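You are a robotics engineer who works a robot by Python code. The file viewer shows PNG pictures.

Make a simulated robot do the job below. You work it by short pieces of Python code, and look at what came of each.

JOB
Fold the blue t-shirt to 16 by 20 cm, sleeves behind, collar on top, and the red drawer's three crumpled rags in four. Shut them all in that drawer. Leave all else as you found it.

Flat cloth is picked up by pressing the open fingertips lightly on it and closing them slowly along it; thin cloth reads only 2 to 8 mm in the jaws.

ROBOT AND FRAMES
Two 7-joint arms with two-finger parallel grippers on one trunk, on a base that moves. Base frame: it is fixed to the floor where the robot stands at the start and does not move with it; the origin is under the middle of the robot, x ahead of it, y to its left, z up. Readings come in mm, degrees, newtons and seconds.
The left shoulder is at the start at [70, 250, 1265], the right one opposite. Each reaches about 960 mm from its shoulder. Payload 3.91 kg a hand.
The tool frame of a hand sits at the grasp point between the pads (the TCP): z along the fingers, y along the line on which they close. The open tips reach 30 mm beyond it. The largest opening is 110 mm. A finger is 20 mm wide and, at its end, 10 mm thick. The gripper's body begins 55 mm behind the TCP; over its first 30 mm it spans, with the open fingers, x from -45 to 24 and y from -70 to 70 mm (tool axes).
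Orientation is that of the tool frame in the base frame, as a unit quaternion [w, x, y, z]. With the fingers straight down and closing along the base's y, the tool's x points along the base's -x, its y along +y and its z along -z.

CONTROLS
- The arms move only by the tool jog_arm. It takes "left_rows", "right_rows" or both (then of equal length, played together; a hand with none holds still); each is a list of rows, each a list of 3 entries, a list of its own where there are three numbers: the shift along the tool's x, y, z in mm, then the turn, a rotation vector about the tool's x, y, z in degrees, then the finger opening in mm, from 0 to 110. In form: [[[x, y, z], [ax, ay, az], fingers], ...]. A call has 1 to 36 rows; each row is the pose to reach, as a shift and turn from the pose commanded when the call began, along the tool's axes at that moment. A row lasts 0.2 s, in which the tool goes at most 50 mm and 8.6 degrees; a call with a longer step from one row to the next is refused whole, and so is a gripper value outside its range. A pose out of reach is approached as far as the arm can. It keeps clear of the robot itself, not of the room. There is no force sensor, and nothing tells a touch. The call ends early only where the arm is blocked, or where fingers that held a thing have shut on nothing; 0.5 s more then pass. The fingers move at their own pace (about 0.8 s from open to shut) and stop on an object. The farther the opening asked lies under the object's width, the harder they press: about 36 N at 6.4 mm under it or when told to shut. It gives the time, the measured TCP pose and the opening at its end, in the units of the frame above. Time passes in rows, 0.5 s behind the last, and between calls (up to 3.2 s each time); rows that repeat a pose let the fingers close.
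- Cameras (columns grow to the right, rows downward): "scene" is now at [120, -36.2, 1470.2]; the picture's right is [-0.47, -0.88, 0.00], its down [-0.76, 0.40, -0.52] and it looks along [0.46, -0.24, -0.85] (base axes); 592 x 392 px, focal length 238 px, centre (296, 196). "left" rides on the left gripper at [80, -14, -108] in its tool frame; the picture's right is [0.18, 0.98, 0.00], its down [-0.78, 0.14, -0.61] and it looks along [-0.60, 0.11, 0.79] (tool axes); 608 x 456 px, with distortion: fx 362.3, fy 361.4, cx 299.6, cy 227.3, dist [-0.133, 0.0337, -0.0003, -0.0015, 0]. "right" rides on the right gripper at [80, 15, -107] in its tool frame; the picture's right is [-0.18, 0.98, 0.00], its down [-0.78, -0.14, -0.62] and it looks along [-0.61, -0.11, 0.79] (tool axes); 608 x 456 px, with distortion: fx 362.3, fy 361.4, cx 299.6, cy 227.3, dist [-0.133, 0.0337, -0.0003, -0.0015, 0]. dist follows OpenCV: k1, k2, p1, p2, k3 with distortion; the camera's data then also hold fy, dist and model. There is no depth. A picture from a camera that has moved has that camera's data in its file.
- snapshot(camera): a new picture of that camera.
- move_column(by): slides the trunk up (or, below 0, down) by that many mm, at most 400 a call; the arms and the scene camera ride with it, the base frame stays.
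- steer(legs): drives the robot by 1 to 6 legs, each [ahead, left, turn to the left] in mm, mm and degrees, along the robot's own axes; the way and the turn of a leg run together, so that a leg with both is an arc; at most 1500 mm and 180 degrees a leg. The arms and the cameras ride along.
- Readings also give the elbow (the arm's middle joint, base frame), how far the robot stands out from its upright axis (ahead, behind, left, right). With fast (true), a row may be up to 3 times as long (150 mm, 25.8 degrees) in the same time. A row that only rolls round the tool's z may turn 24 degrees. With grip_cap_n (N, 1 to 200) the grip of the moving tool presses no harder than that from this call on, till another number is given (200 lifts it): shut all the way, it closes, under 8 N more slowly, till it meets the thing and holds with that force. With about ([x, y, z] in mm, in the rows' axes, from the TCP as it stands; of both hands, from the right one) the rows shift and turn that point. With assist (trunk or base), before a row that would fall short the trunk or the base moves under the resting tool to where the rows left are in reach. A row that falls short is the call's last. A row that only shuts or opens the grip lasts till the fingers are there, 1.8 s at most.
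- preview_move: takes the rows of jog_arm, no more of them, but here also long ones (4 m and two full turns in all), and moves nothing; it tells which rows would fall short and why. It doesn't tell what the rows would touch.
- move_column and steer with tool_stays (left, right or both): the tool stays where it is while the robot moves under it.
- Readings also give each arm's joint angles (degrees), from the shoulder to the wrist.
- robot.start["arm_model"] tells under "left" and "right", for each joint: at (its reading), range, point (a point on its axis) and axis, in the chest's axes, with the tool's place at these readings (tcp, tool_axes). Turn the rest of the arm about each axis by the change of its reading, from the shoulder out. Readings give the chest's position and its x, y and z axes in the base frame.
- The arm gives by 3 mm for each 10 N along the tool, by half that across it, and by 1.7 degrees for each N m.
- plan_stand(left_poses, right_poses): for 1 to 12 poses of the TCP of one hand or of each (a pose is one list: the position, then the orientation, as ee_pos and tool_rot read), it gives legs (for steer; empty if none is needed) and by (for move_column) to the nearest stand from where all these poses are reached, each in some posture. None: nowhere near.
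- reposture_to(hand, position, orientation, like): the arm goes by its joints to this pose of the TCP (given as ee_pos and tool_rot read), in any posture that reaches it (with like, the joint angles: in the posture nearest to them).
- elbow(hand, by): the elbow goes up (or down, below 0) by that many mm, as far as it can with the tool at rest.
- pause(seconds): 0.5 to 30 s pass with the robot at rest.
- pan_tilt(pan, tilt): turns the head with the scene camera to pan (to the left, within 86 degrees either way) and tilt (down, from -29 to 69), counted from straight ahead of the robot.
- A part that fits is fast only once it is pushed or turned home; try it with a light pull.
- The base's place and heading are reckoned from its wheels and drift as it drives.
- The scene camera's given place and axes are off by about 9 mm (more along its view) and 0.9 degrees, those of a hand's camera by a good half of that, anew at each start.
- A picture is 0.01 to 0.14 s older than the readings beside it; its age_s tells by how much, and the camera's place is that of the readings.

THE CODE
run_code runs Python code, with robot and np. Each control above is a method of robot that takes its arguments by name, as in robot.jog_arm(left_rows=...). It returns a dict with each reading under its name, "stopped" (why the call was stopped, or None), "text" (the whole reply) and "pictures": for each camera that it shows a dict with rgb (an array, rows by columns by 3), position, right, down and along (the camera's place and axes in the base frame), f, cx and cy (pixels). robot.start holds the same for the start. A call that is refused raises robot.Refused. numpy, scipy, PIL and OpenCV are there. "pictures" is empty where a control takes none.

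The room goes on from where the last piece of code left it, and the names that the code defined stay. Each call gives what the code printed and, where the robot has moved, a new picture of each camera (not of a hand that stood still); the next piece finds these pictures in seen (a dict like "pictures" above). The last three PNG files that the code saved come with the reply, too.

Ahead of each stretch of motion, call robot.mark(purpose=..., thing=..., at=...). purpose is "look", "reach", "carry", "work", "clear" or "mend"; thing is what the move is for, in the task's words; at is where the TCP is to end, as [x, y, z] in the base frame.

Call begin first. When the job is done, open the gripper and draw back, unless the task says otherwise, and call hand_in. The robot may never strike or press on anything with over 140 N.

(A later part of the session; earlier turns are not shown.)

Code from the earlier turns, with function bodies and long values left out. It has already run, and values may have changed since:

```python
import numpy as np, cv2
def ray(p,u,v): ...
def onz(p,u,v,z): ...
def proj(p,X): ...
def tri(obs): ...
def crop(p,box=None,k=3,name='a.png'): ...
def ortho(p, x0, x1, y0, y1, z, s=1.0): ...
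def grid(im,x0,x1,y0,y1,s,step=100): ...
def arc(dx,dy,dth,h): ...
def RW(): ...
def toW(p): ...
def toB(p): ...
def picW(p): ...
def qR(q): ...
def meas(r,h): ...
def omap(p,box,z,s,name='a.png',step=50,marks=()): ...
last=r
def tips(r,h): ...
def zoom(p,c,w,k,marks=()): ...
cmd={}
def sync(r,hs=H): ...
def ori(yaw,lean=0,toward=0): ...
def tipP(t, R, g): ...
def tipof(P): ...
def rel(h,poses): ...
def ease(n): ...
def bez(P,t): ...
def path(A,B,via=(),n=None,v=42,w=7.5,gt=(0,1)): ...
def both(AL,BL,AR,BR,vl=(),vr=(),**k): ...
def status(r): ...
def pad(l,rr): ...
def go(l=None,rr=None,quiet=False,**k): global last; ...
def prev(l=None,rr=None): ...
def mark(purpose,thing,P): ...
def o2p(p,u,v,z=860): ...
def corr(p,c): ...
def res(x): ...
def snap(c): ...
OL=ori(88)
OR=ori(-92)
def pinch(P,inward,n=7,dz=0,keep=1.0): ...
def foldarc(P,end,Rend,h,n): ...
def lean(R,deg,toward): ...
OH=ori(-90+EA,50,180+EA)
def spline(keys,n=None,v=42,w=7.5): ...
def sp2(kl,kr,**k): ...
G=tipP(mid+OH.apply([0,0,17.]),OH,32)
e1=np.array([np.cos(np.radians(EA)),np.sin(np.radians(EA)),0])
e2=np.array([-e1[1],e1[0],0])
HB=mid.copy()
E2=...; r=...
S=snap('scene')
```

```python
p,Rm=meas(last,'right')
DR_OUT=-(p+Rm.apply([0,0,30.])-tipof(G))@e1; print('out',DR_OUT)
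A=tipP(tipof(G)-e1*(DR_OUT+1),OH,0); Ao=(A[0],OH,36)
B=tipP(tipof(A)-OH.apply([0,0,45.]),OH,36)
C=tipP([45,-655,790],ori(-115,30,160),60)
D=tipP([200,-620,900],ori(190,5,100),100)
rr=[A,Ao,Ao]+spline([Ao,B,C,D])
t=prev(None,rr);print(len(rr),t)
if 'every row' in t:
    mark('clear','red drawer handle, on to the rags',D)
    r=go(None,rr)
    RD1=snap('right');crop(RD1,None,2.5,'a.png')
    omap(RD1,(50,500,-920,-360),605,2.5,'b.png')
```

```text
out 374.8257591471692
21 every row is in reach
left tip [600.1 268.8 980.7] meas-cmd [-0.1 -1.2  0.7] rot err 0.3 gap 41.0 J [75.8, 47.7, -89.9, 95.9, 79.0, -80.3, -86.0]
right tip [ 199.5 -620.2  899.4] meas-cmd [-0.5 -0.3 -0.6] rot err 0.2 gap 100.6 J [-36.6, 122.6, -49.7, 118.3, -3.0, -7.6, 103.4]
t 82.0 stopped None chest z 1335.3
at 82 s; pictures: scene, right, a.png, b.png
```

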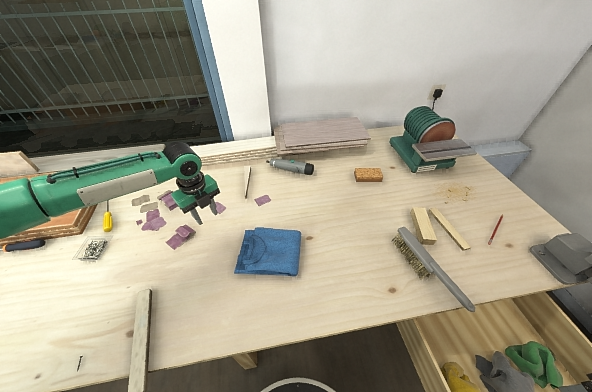

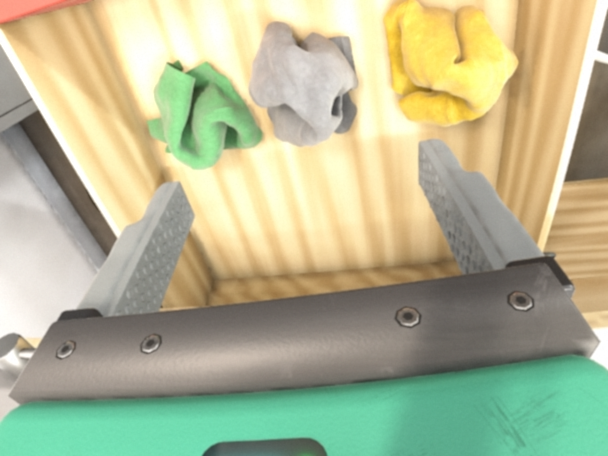

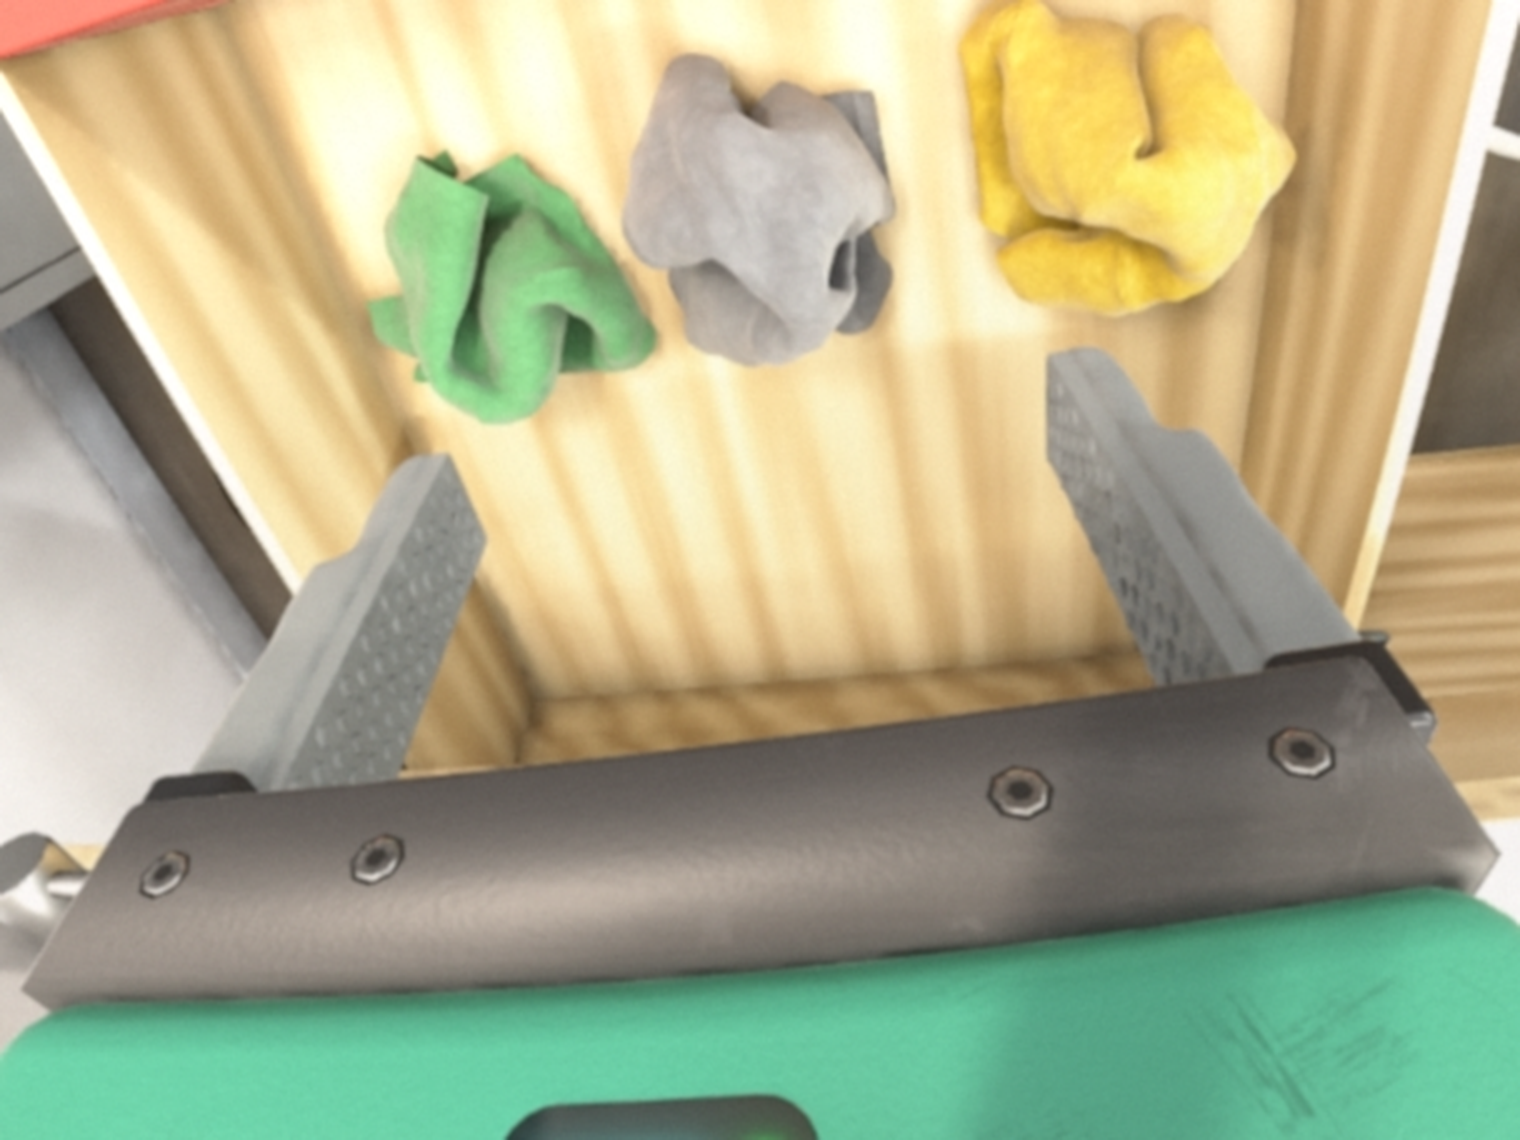

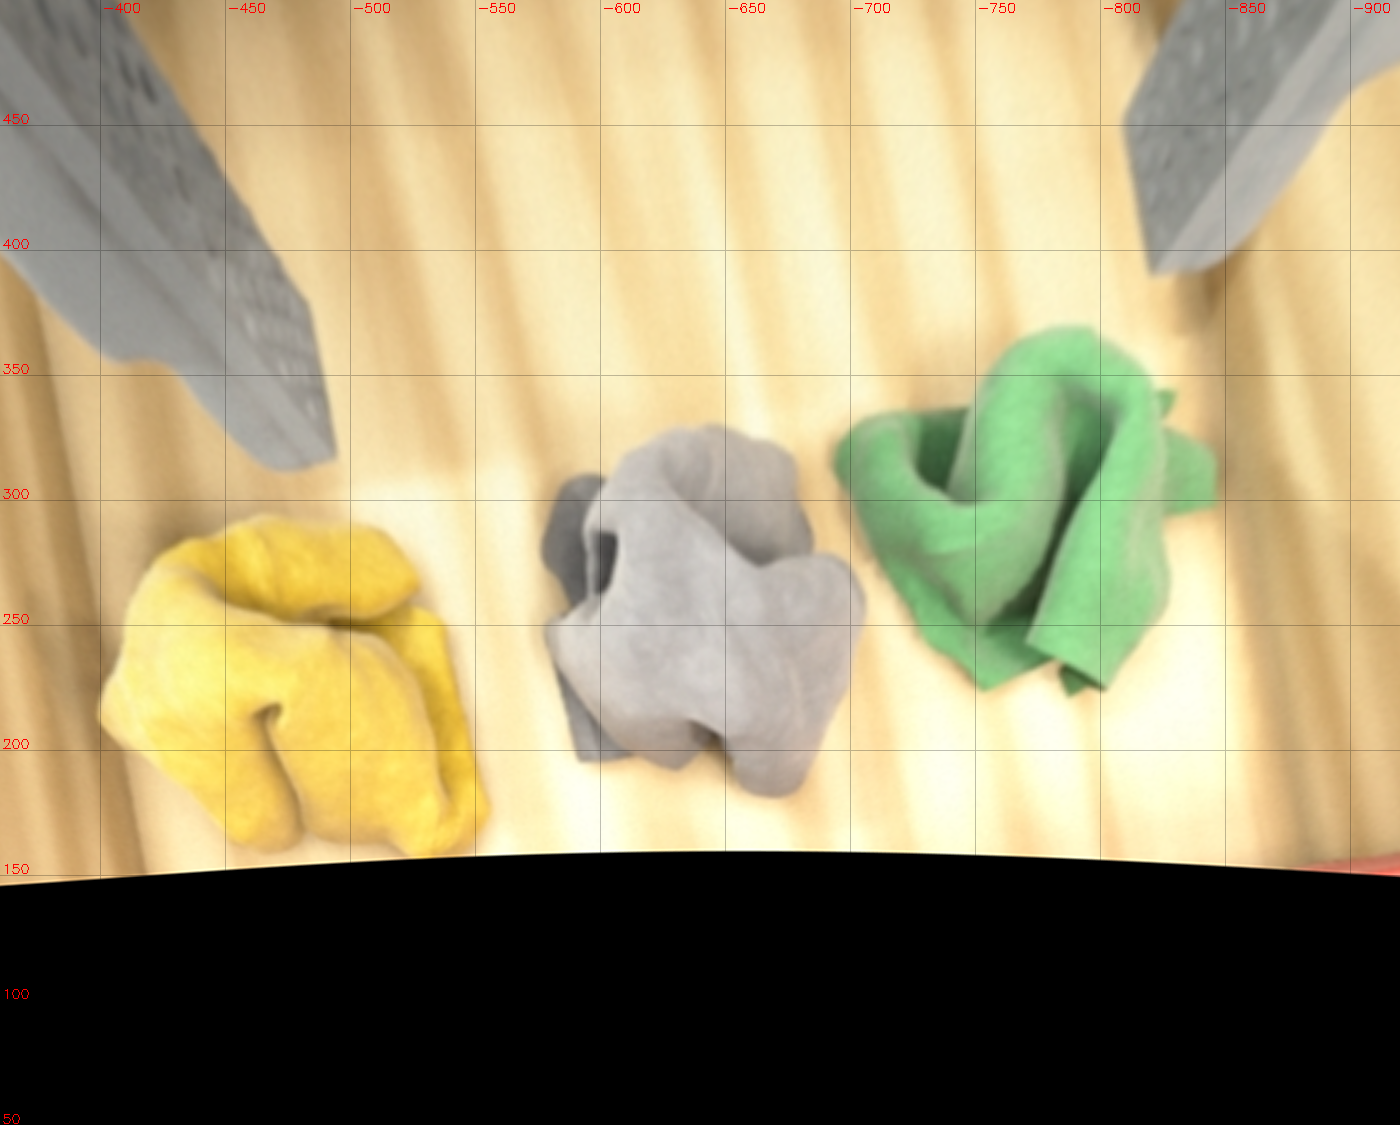

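```python
S=snap('scene');SD1=S
def sc(x,y): return (S,380+x/7,270+y/7)
def hc(x,y): return (RD1,x/2.5,y/2.5)
print('green low corner',tri([hc(518,153),sc(1146,830)]))
print('green top corner',tri([hc(489,197),sc(1200,800)]))
print('green top fold end',tri([hc(418,160),sc(1280,838)]))
print('green low 2',tri([hc(446,151),sc(1218,833)]))
print('green right low',tri([hc(370,301),sc(1232,635)]))
def bench(p): return np.array([(p-HB)@e1,(p-HB)@e2,p[2]])
for z in(585,590,600):
    print(z,'right floor line',bench(onz(*sc(925,205),z)),bench(onz(*sc(1420,850),z)),'hand',bench(onz(*hc(535,700),z)),bench(onz(*hc(400,400),z)),'left',bench(onz(*hc(1297,30),z)),bench(onz(*hc(1245,420),z)),'back',bench(onz(*hc(1100,655),z)))
for z in(700,710,720):
    print(z,'rim right',bench(onz(*sc(1165,165),z)),bench(onz(*sc(1480,530),z)),'hand',bench(onz(*hc(5,90),z)),bench(onz(*hc(290,580),z)),'rim left',bench(onz(*sc(245,350),z)),bench(onz(*sc(490,850),z)),'hand',bench(onz(*hc(1505,10),z)),bench(onz(*hc(1355,620),z)))
print('table edge',bench(onz(*sc(10,385),850)),bench(onz(*sc(1160,148),850)),'brush tip',bench(onz(*sc(655,290),875)),onz(*sc(655,290),875))
print('front top',bench(onz(*hc(5,58),725)),bench(onz(*hc(225,2),725)))
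print(toW(last['right_elbow']))
```

```text
green low corner (array([ 213.9, -741.3,  633.4]), [2.9, 2.9])
green top corner (array([ 221.6, -743.3,  668.8]), [4.0, 4.0])
green top fold end (array([ 209.5, -775.8,  657.8]), [3.5, 3.5])
green low 2 (array([ 213.3, -775.3,  628.8]), [3.3, 3.3])
green right low (array([ 279.7, -821. ,  643.5]), [1.8, 1.8])
585 right floor line [  33.9 -251.3  585. ] [-251.  -244.3  585. ] hand [ 170.6 -232.8  585. ] [ -85.6 -230.3  585. ] left [-208.8  245.2  585. ] [-10.2 245.5 585. ] back [165.  174.9 585. ]
590 right floor line [  32.9 -246.7  590. ] [-250.5 -239.8  590. ] hand [ 165.4 -229.6  590. ] [ -87.8 -227.1  590. ] left [-209.7  243.   590. ] [-13.3 243.3 590. ] back [159.9 173.6 590. ]
600 right floor line [  30.9 -237.5  600. ] [-249.6 -230.6  600. ] hand [ 155.1 -223.2  600. ] [ -92.4 -220.8  600. ] left [-211.5  238.7  600. ] [-19.6 239.  600. ] back [149.7 170.8 600. ]
700 rim right [   5.9 -278.7  700. ] [-154.3 -272.3  700. ] hand [-292.4 -264.2  700. ] [ -47.3 -264.1  700. ] rim left [ 11.1 219.5 700. ] [-174.4  219.2  700. ] hand [-228.3  262.2  700. ] [ 38.7 268.7 700. ]
710 rim right [   4.  -267.9  710. ] [-154.4 -261.5  710. ] hand [-292.3 -254.6  710. ] [ -54.6 -254.5  710. ] rim left [  9.1 224.5 710. ] [-174.2  224.1  710. ] hand [-230.1  255.8  710. ] [ 28.8 262.1 710. ]
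720 rim right [   2.  -257.1  720. ] [-154.5 -250.8  720. ] hand [-292.2 -245.1  720. ] [ -61.9 -245.   720. ] rim left [  7.1 229.4 720. ] [-174.   229.1  720. ] hand [-232.   249.5  720. ] [ 18.9 255.6 720. ]
table edge [-14.1 388.3 850. ] [ -17. -121.  850.] brush tip [-33.2 141.9 875. ] [ 354.5 -476.3  875. ]
front top [-301.2 -233.1  725. ] [-297.7 -143.   725. ]
[ 197.8 -595.7 1491.1]
at 82 s; pictures: none, as the robot has not moved
```

```python
OD=ori(-80,15,100)
Hh=tipP([222,-750,765],OD,36)
sync(last,['right'])
rr=spline([cmd['right'],Hh])
t=prev(None,rr+path(Hh,tipP([215,-745,603],OD,30)));print(len(rr),t)
if 'every row' in t:
    mark('reach','green rag',Hh)
    r=go(None,rr)
    RD2=snap('right');crop(RD2,None,2.5,'a.png');print(toW(r['right_elbow']))
```

```text
15 every row is in reach
left tip [600.6 268.7 980.4] meas-cmd [ 0.4 -1.3  0.4] rot err 0.3 gap 41.0 J [75.9, 47.7, -89.8, 95.8, 79.1, -80.4, -86.1]
right tip [ 221.6 -749.8  766. ] meas-cmd [-0.3  0.2  1. ] rot err 0.3 gap 35.7 J [-63.8, 96.4, -11.4, 87.5, 53.4, -16.6, -59.2]
t 86.2 stopped None chest z 1333.7
[ 111.7 -648.6 1334.8]
at 86 s; pictures: scene, right, a.png
```

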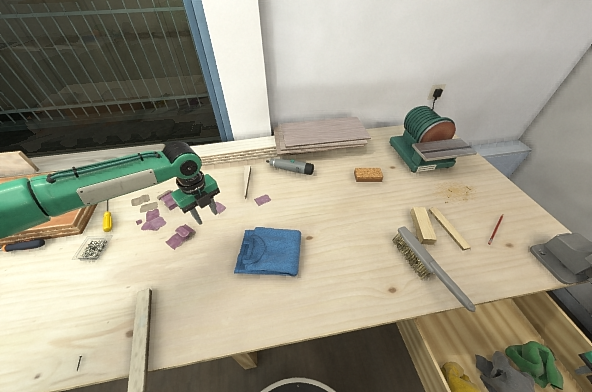

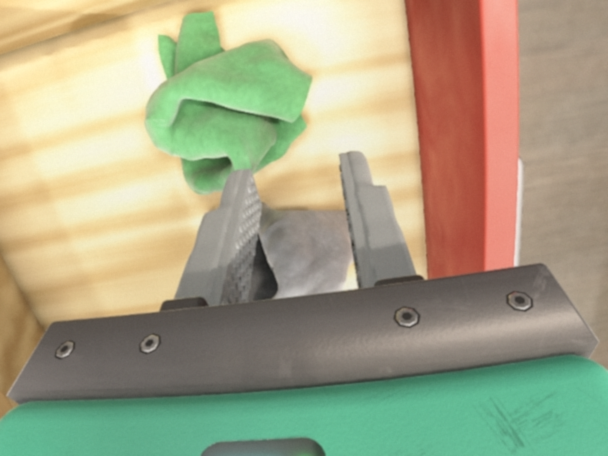

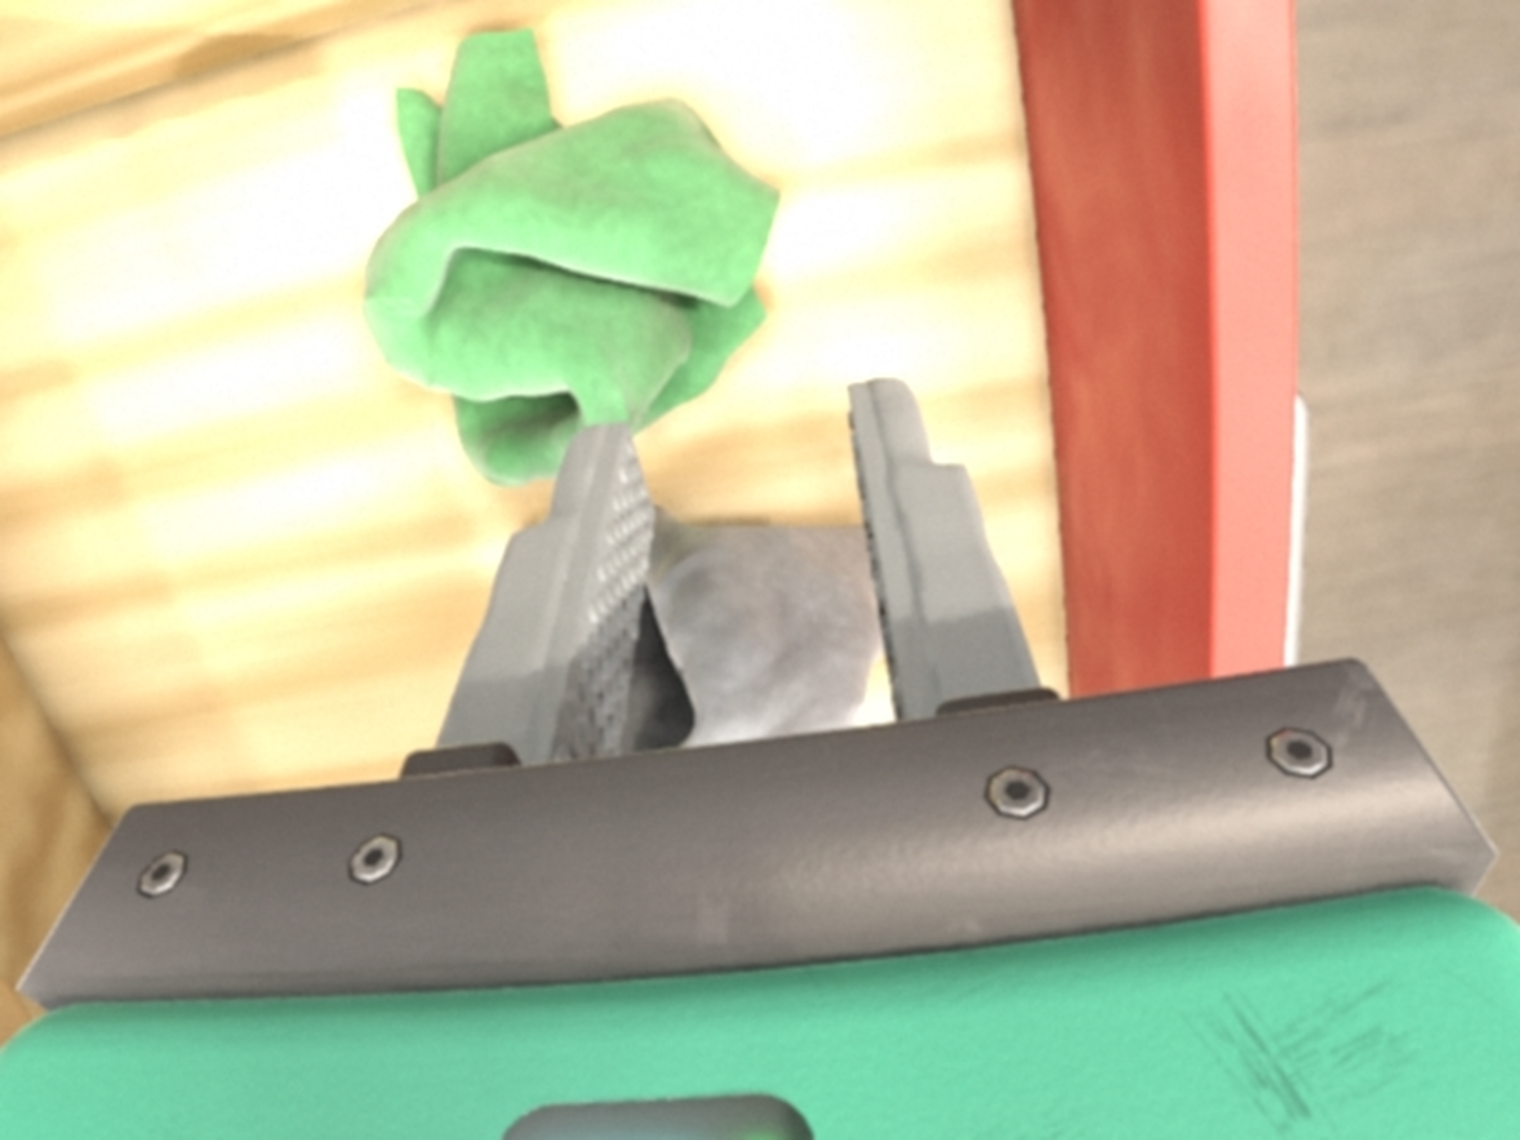

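```python
def h2(x,y): return (RD2,x/2.5,y/2.5)
for n,a,b_ in [('top corner',(489,197),(733,306)),('top fold end',(418,160),(780,193)),('low corner',(518,153),(766,313)),('right low',(370,301),(531,30)),('small',(415,379),(398,88)),('edge mid',(452,365),(458,250))]:
    X,e=tri([hc(*a),h2(*b_)]);print(n,X,e,bench(X))
for z in (590,600,610): print(z,'floor right',bench(onz(*h2(0,170),z)),bench(onz(*h2(420,25),z)),'front',bench(onz(*h2(1020,50),z)),bench(onz(*h2(1068,690),z)),'back',bench(onz(*h2(50,730),z)))
for z in (715,725):print(z,'front top',bench(onz(*h2(1203,50),z)),bench(onz(*h2(1212,660),z)),bench(onz(*h2(1295,50),z)))
omap(RD2,(150,400,-880,-640),640,4,'a.png',step=20)
```

```text
top corner [ 232.9 -757.8  637.8] [1.8, 1.8] [-201.9 -114.2  637.8]
top fold end [ 218.5 -790.4  630.9] [1.2, 1.2] [-221.7 -143.8  630.9]
low corner [ 222.8 -752.1  605.8] [0.8, 0.8] [-210.8 -106.8  605.8]
right low [ 294.2 -840.1  611.9] [0.5, 0.5] [-155.7 -205.8  611.9]
small [ 338.1 -825.   613. ] [0.7, 0.7] [-109.9 -198.6  613. ]
edge mid [ 303.7 -777.8  665.7] [0.2, 0.2] [-135.6 -146.1  665.7]
590 floor right [  58.6 -212.7  590. ] [-114.8 -220.1  590. ] front [-307.  -176.1  590. ] [-309.3   66.   590. ] back [159.9  20.8 590. ]
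600 floor right [  49.8 -210.7  600. ] [-118.2 -217.8  600. ] front [-304.5 -175.2  600. ] [-306.7   59.5  600. ] back [148.   15.7 600. ]
610 floor right [  41.1 -208.6  610. ] [-121.7 -215.4  610. ] front [-302.  -174.2  610. ] [-304.1   53.   610. ] back [136.1  10.6 610. ]
715 front top [-312.8 -159.3  715. ] [-314.6  -17.9  715. ] [-332.1 -157.   715. ]
725 front top [-308.4 -158.6  725. ] [-310.1  -24.2  725. ] [-326.7 -156.4  725. ]
at 86 s; pictures: a.png
```

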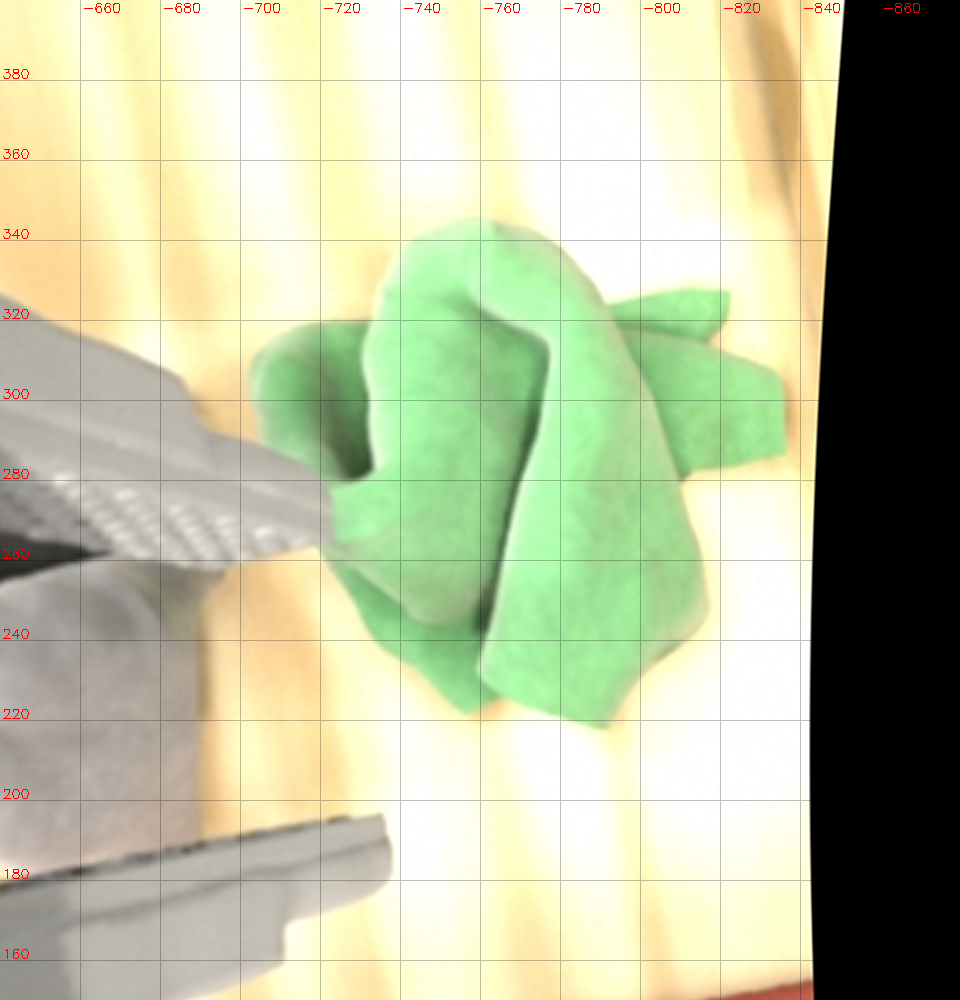

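```python
OG=ori(-170)
sync(last,['right'])
G1=tipP([231,-778,621],OG,58)
rr=spline([cmd['right'],tipP([231,-778,685],ori(-160),58),G1])
up=spline([(G1[0],OG,0),tipP([235,-740,850],OG,0),tipP([270,-480,1080],ori(-150,25,200),0),tipP([330,-230,1080],ori(-120,25,180),0)])
print(len(rr),len(up),prev(None,rr+up[::2]))
t=prev(None,rr)
if 'every row' in t:
    mark('reach','green rag, free corner',G1)
    r=go(None,rr+[(G1[0],OG,g) for g in (44,30,16,0,0)])
    print(toW(r['right_elbow']))
```

```text
15 25 right hand would fall short: row 24, 25, 26, 27, 28 (row 24: joint 4 at its end (1 is at the shoulder); short by 8.0 mm and 1.0 degrees; the last pose is in reach with the trunk moved by -300.0 mm; with assist the robot looks for a place from which the rows are in reach)
left tip [600.4 268.6 980.5] meas-cmd [ 0.2 -1.4  0.5] rot err 0.3 gap 41.0 J [75.7, 47.6, -89.9, 95.7, 79.0, -80.3, -86.1]
right tip [ 230.7 -777.9  620.9] meas-cmd [-0.2  0.  -0.1] rot err 0.2 gap 2.6 J [-7.7, 53.6, -15.5, 38.6, 82.3, -47.7, -55.9]
t 91.6 stopped None chest z 1335.6
[  52.9 -568.8 1093.9]
at 92 s; pictures: scene, right
```

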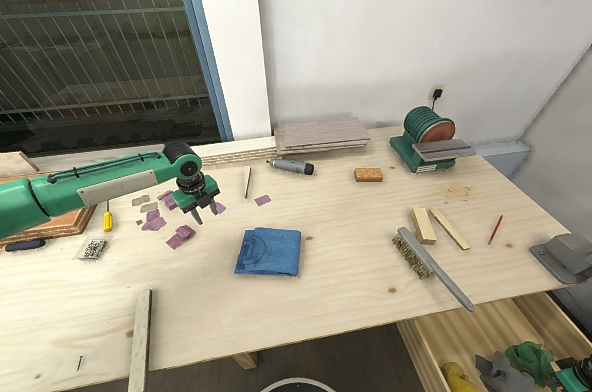

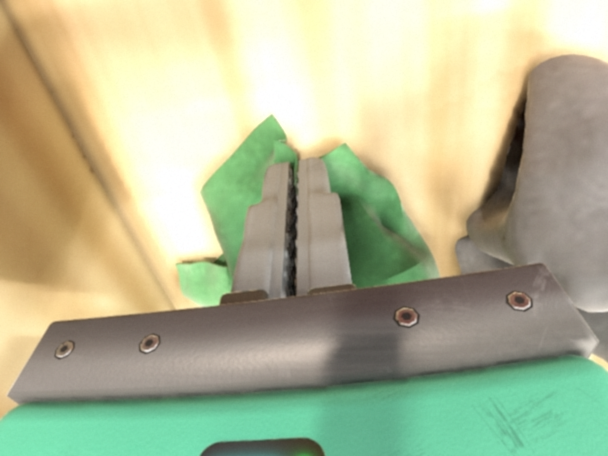

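```python
U=tipP([275,-600,985],ori(-160),0)
rr=spline([cmd['right'],tipP([238,-765,800],OG,0),U])
t=prev(None,rr);print(len(rr),t)
if 'every row' in t:
    mark('carry','green rag',U)
    r=go(None,rr);print(toW(r['right_elbow']))
    crop(snap('right'),None,2,'a.png');crop(snap('scene'),(380,240,592,392),6,'b.png')
```

```text
13 every row is in reach
left tip [600.4 268.9 980.3] meas-cmd [ 0.2 -1.   0.3] rot err 0.3 gap 41.0 J [75.8, 47.6, -89.9, 95.7, 79.1, -80.4, -86.1]
right tip [ 274.9 -600.2  984.8] meas-cmd [-0.2 -0.2 -0.2] rot err 0.2 gap 2.6 J [-48.2, 52.6, 48.7, 119.3, 66.2, -96.3, -20.5]
t 95.3 stopped None chest z 1334.6
[ -96.7 -577.8 1170.9]
at 96 s; pictures: scene, right, a.png, b.png
```

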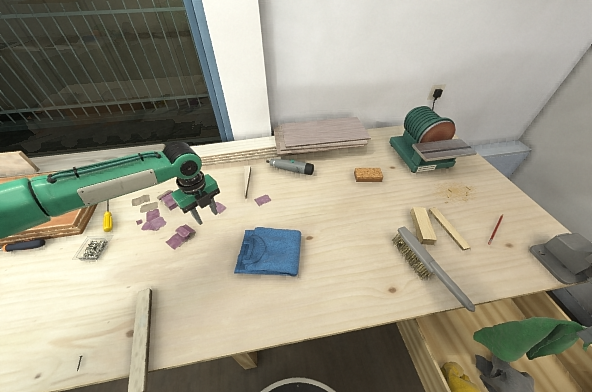

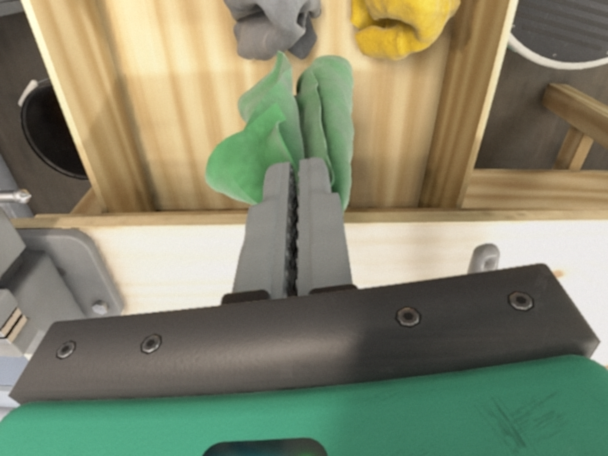

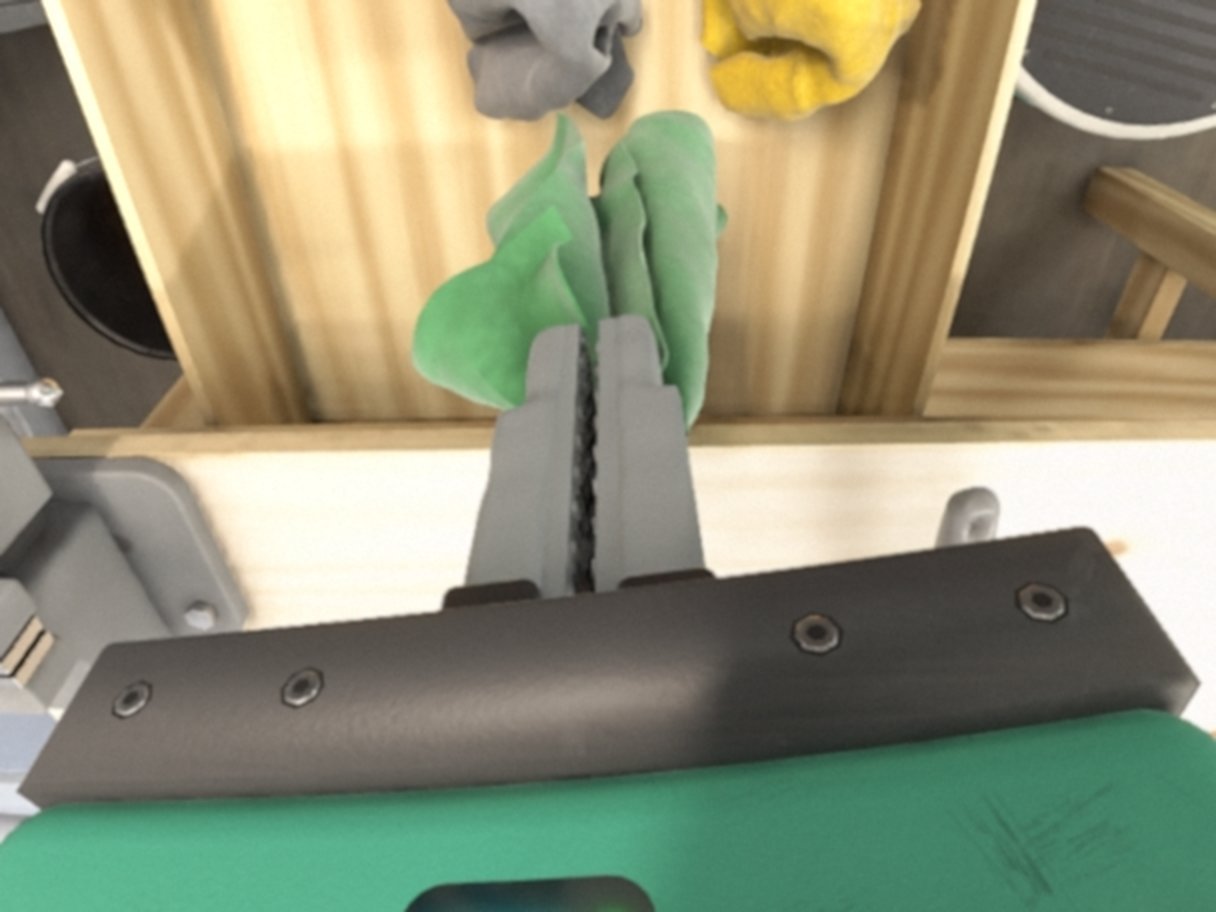

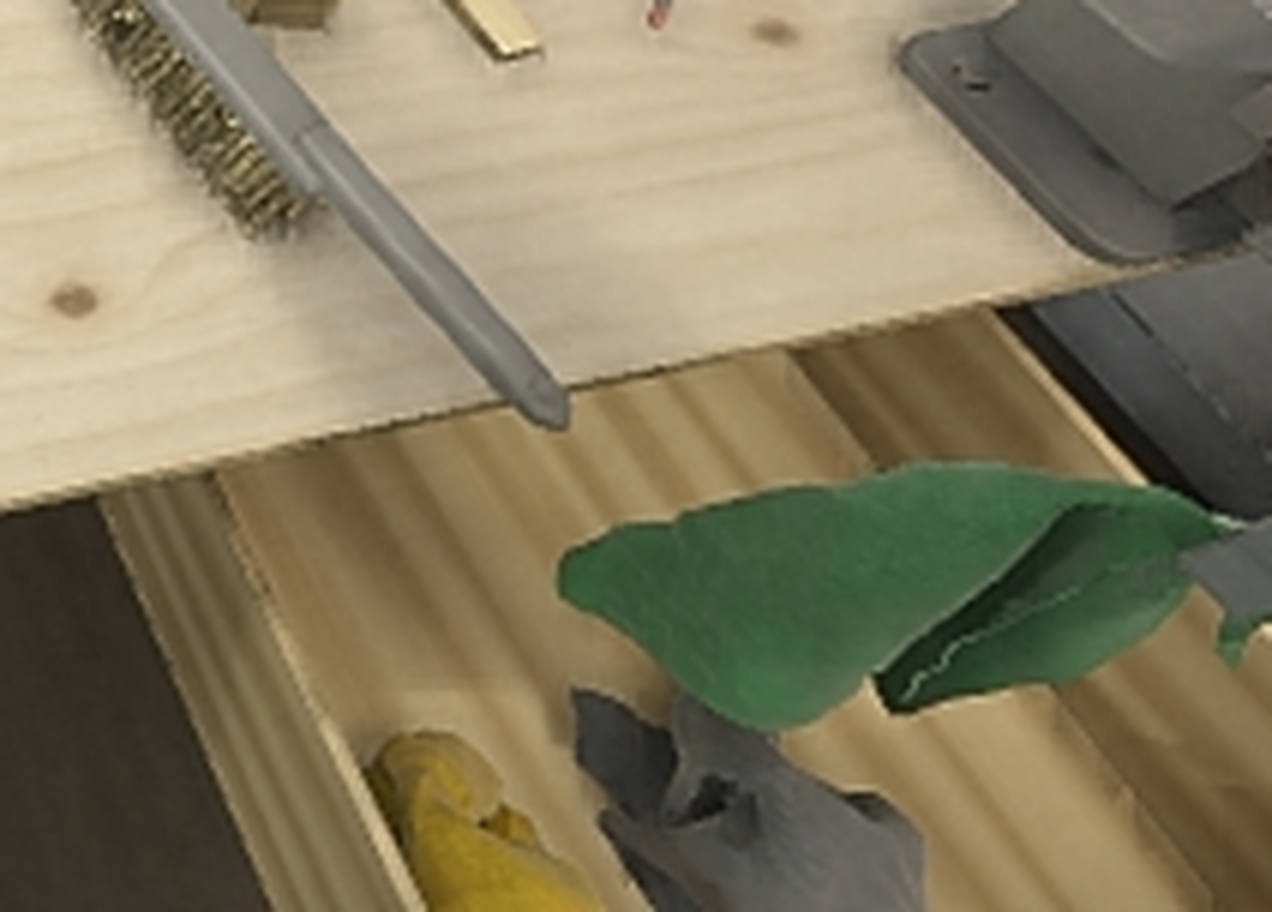

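```python
print([onz(snap('scene'),473,336,z) for z in(680,700,720)])
E=tipP([700,-195,885],OR,0)
rr=spline([cmd['right'],tipP([285,-460,1020],ori(-150),0),tipP([335,-270,995],ori(-130),0),tipP([450,-195,950],ori(-110),0),E],v=36)
t=prev(None,rr);print(len(rr),t)
if 'every row' in t:
    mark('carry','green rag, drag onto the bench',E)
    r=go(None,rr);print(toW(r['right_elbow']))
    S=snap('scene');omap(S,(300,800,-420,80),855,2.5,'a.png')
```

```text
[array([ 340.7, -570.6,  680. ]), array([ 336.1, -557.7,  700. ]), array([ 331.6, -544.7,  720. ])]
25 every row is in reach
left tip [600.6 269.9 979.9] meas-cmd [ 0.4 -0.  -0.1] rot err 0.4 gap 41.0 J [75.8, 47.9, -89.9, 96.2, 79.0, -80.4, -85.9]
right tip [ 698.7 -193.   885.6] meas-cmd [-1.5  2.   0.6] rot err 0.3 gap 2.4 J [55.0, 22.9, -60.1, 65.7, 55.0, -88.4, -53.4]
t 105.2 stopped None chest z 1335.1
[ 379.3 -390.3 1127.8]
at 105 s; pictures: scene, right, a.png
```

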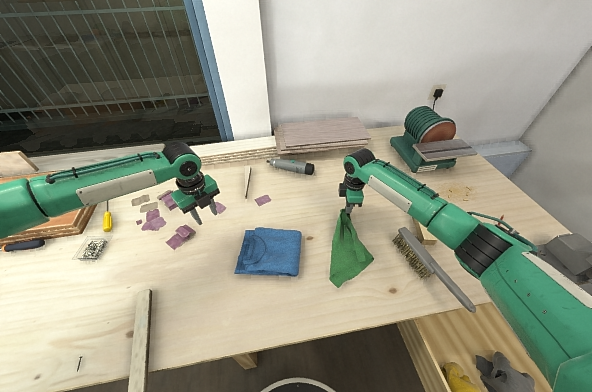

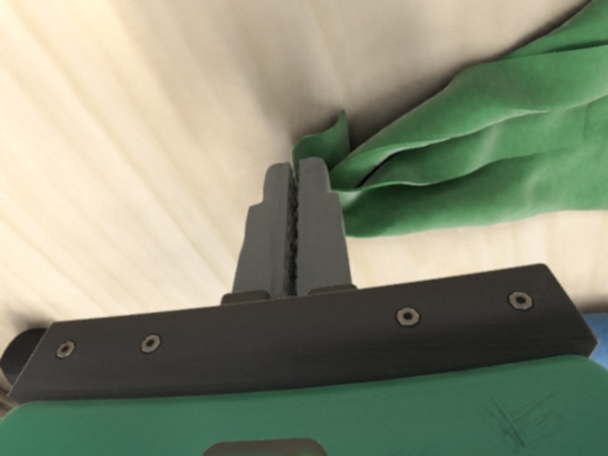

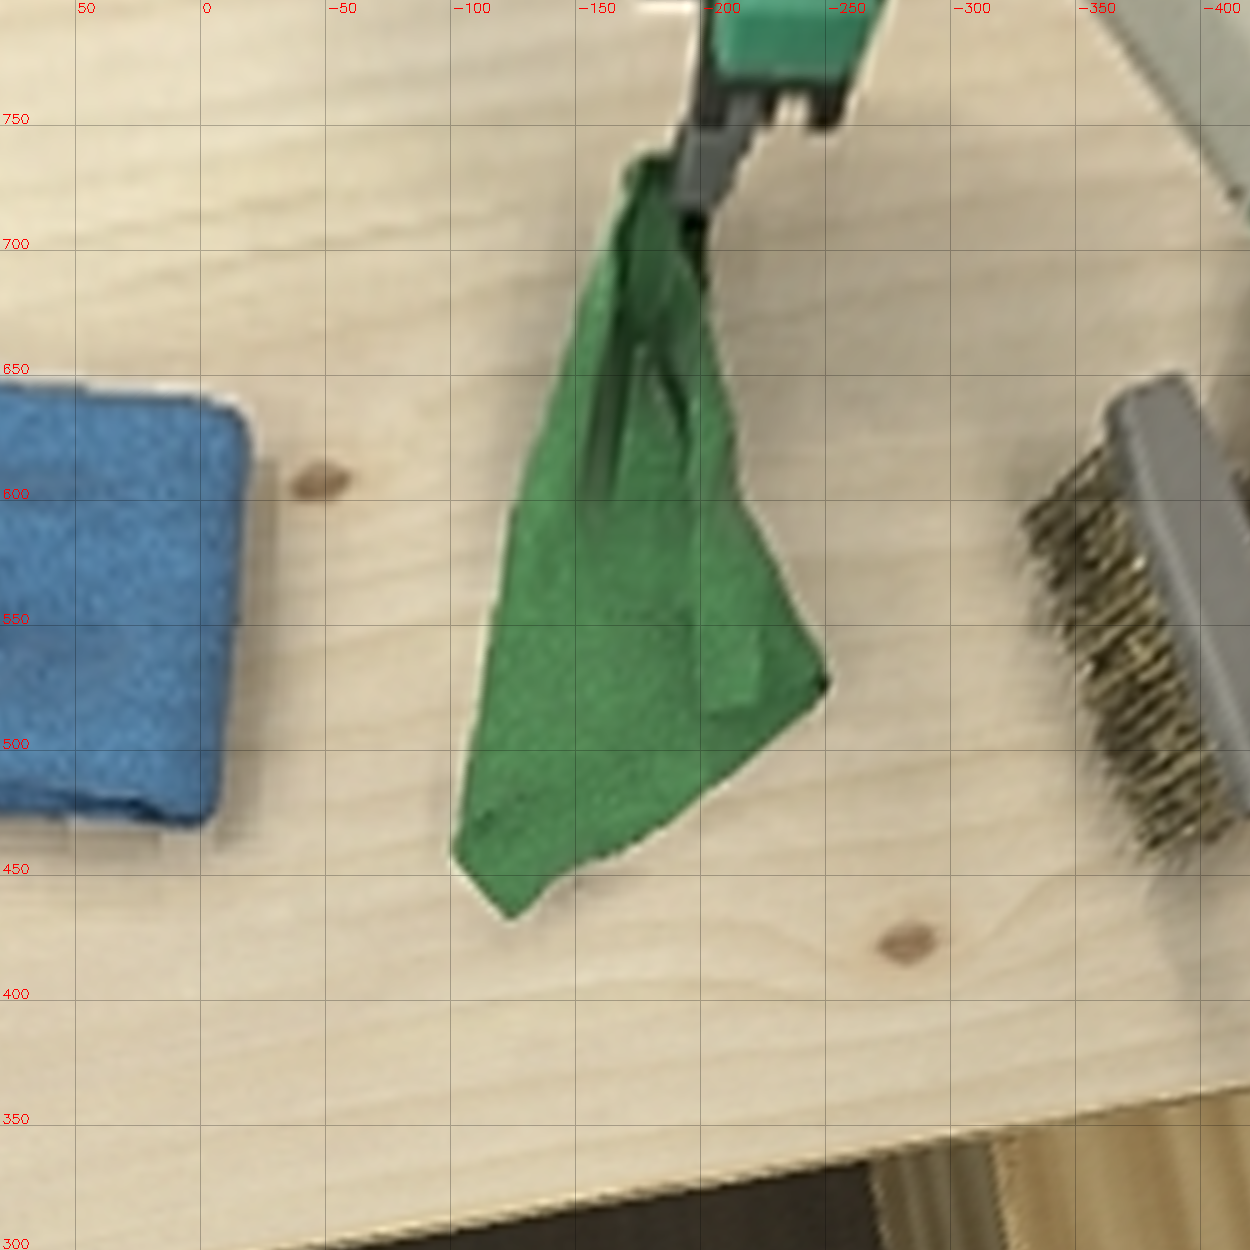

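```python
sync(last,['left'])
Hh=tipP([520,-170,975],OL,90)
l=spline([cmd['left'],Hh])
t=prev(l,None);print(len(l),t)
if 'every row' in t:
    mark('reach','green rag, second corner',Hh)
    r=go(l,None)
    L=snap('left');crop(L,None,2.5,'a.png');omap(L,(380,760,-330,-40),857,3,'b.png',step=20);LG1=L
```

```text
13 every row is in reach
left tip [ 521.3 -169.8  973.3] meas-cmd [ 1.4  0.  -1.7] rot err 0.6 gap 91.0 J [72.3, -5.2, -89.3, 76.3, 72.0, -88.4, -9.9]
right tip [ 698.5 -194.8  885.2] meas-cmd [-1.6  0.1  0.2] rot err 0.3 gap 2.4 J [55.0, 23.0, -60.1, 65.8, 55.0, -88.4, -53.4]
t 109.1 stopped None chest z 1334.6
at 109 s; pictures: scene, left, a.png, b.png
```

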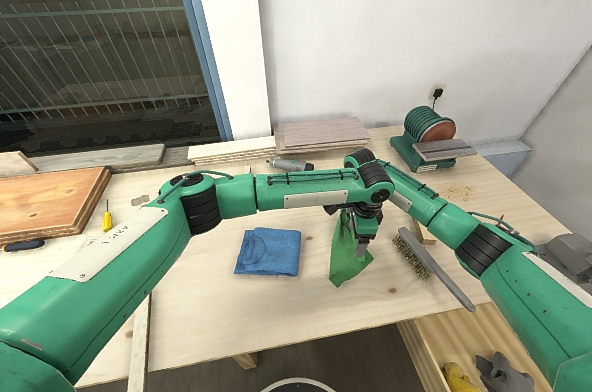

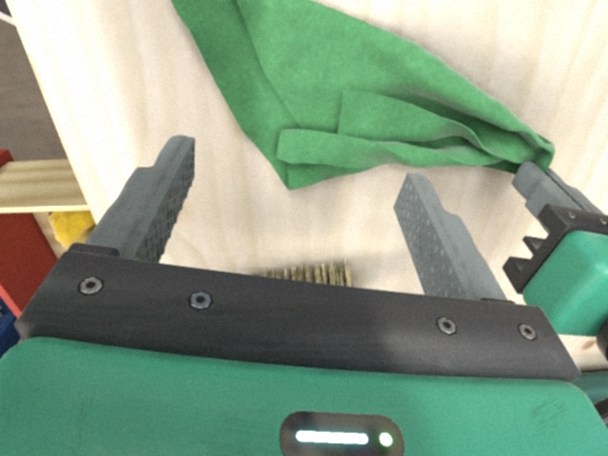

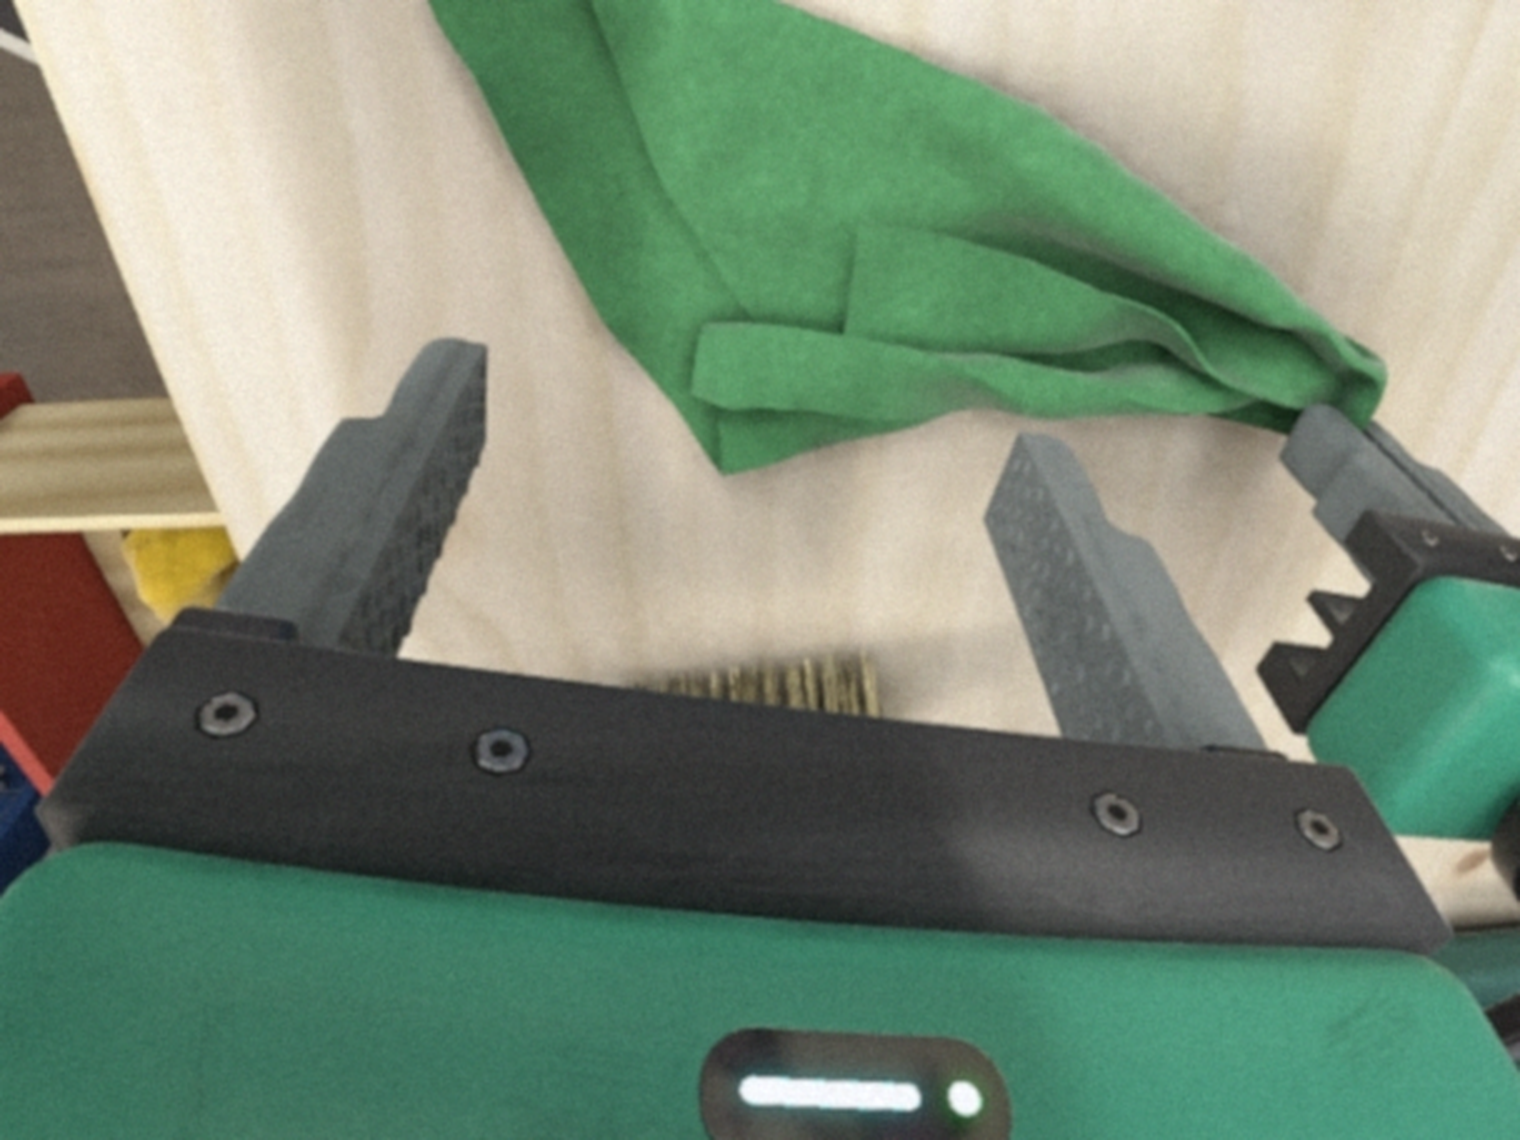

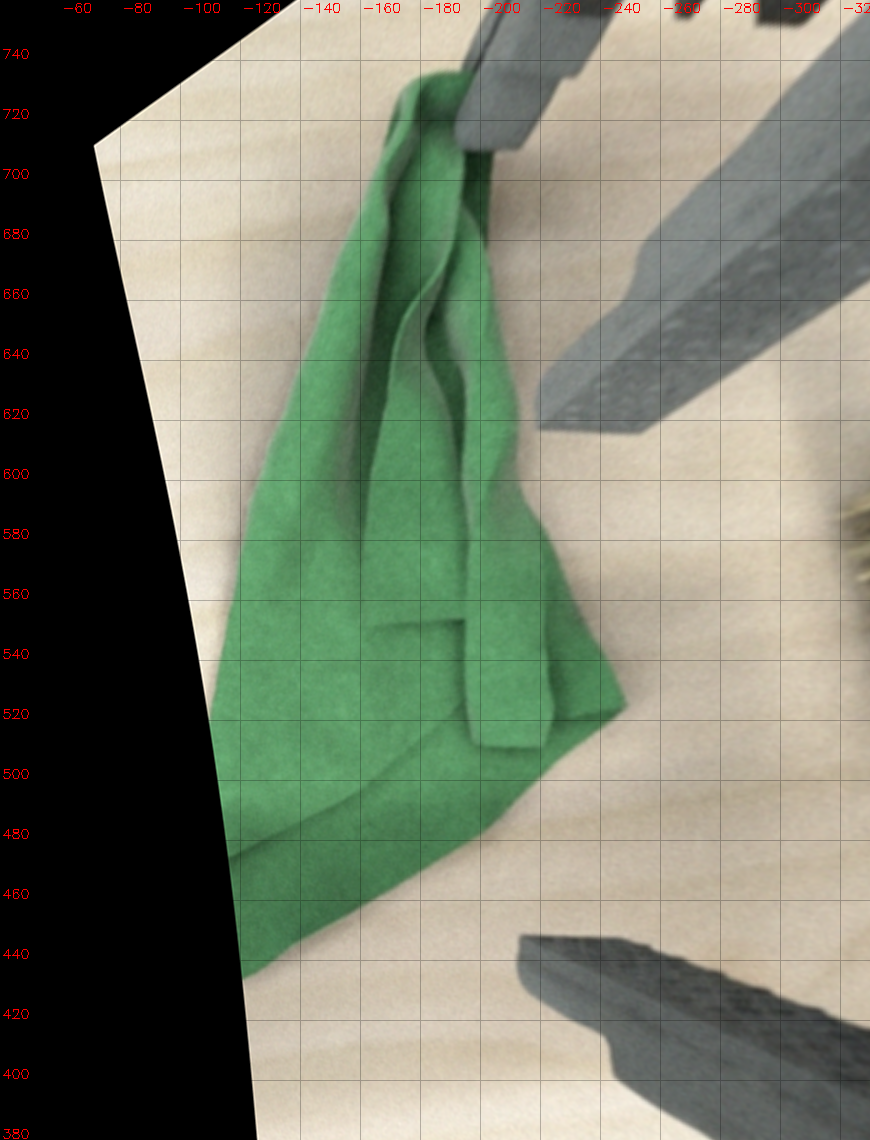

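```python
sync(last)
OLD=ori(86,25,88);ORB=ori(180,8,0)
HL=tipP([448,-120,905],OLD,30);HR=tipP([521,-212,915],ORB,44)
cr=cmd['right']
R1=tipP([708,-197,870],OR,0);R1o=(R1[0],OR,36)
rr=path(cr,R1,n=2)+[R1o,R1o]+spline([R1o,tipP([690,-215,925],ori(-105),40),tipP([570,-225,945],ori(-160,5,0),44),HR])
l=spline([cmd['left'],tipP([455,-120,945],ori(87,20,88),45),HL],n=9)
t=prev(l,rr);print(len(rr),t)
if 'every row' in t:
    mark('reach','green rag, two neighbouring corners',HR)
    r=go(l,rr)
    L=snap('left');R=snap('right');crop(R,None,2.5,'a.png');omap(L,(380,600,-280,-60),853,4,'b.png',step=20);omap(R,(420,640,-300,-80),862,4,'c.png',step=20)
```

```text
19 every row is in reach
left tip [ 448.5 -119.5  905.4] meas-cmd [0.4 0.6 0.4] rot err 0.2 gap 29.9 J [57.8, 16.1, -88.5, 100.8, 61.4, -63.4, -10.2]
right tip [ 521.3 -211.3  916.1] meas-cmd [0.4 0.9 1.1] rot err 0.4 gap 43.4 J [41.5, 36.6, -53.6, 100.7, 59.7, -103.6, 49.8]
t 113.9 stopped None chest z 1334.6
at 114 s; pictures: scene, right, left, a.png, b.png, c.png
```

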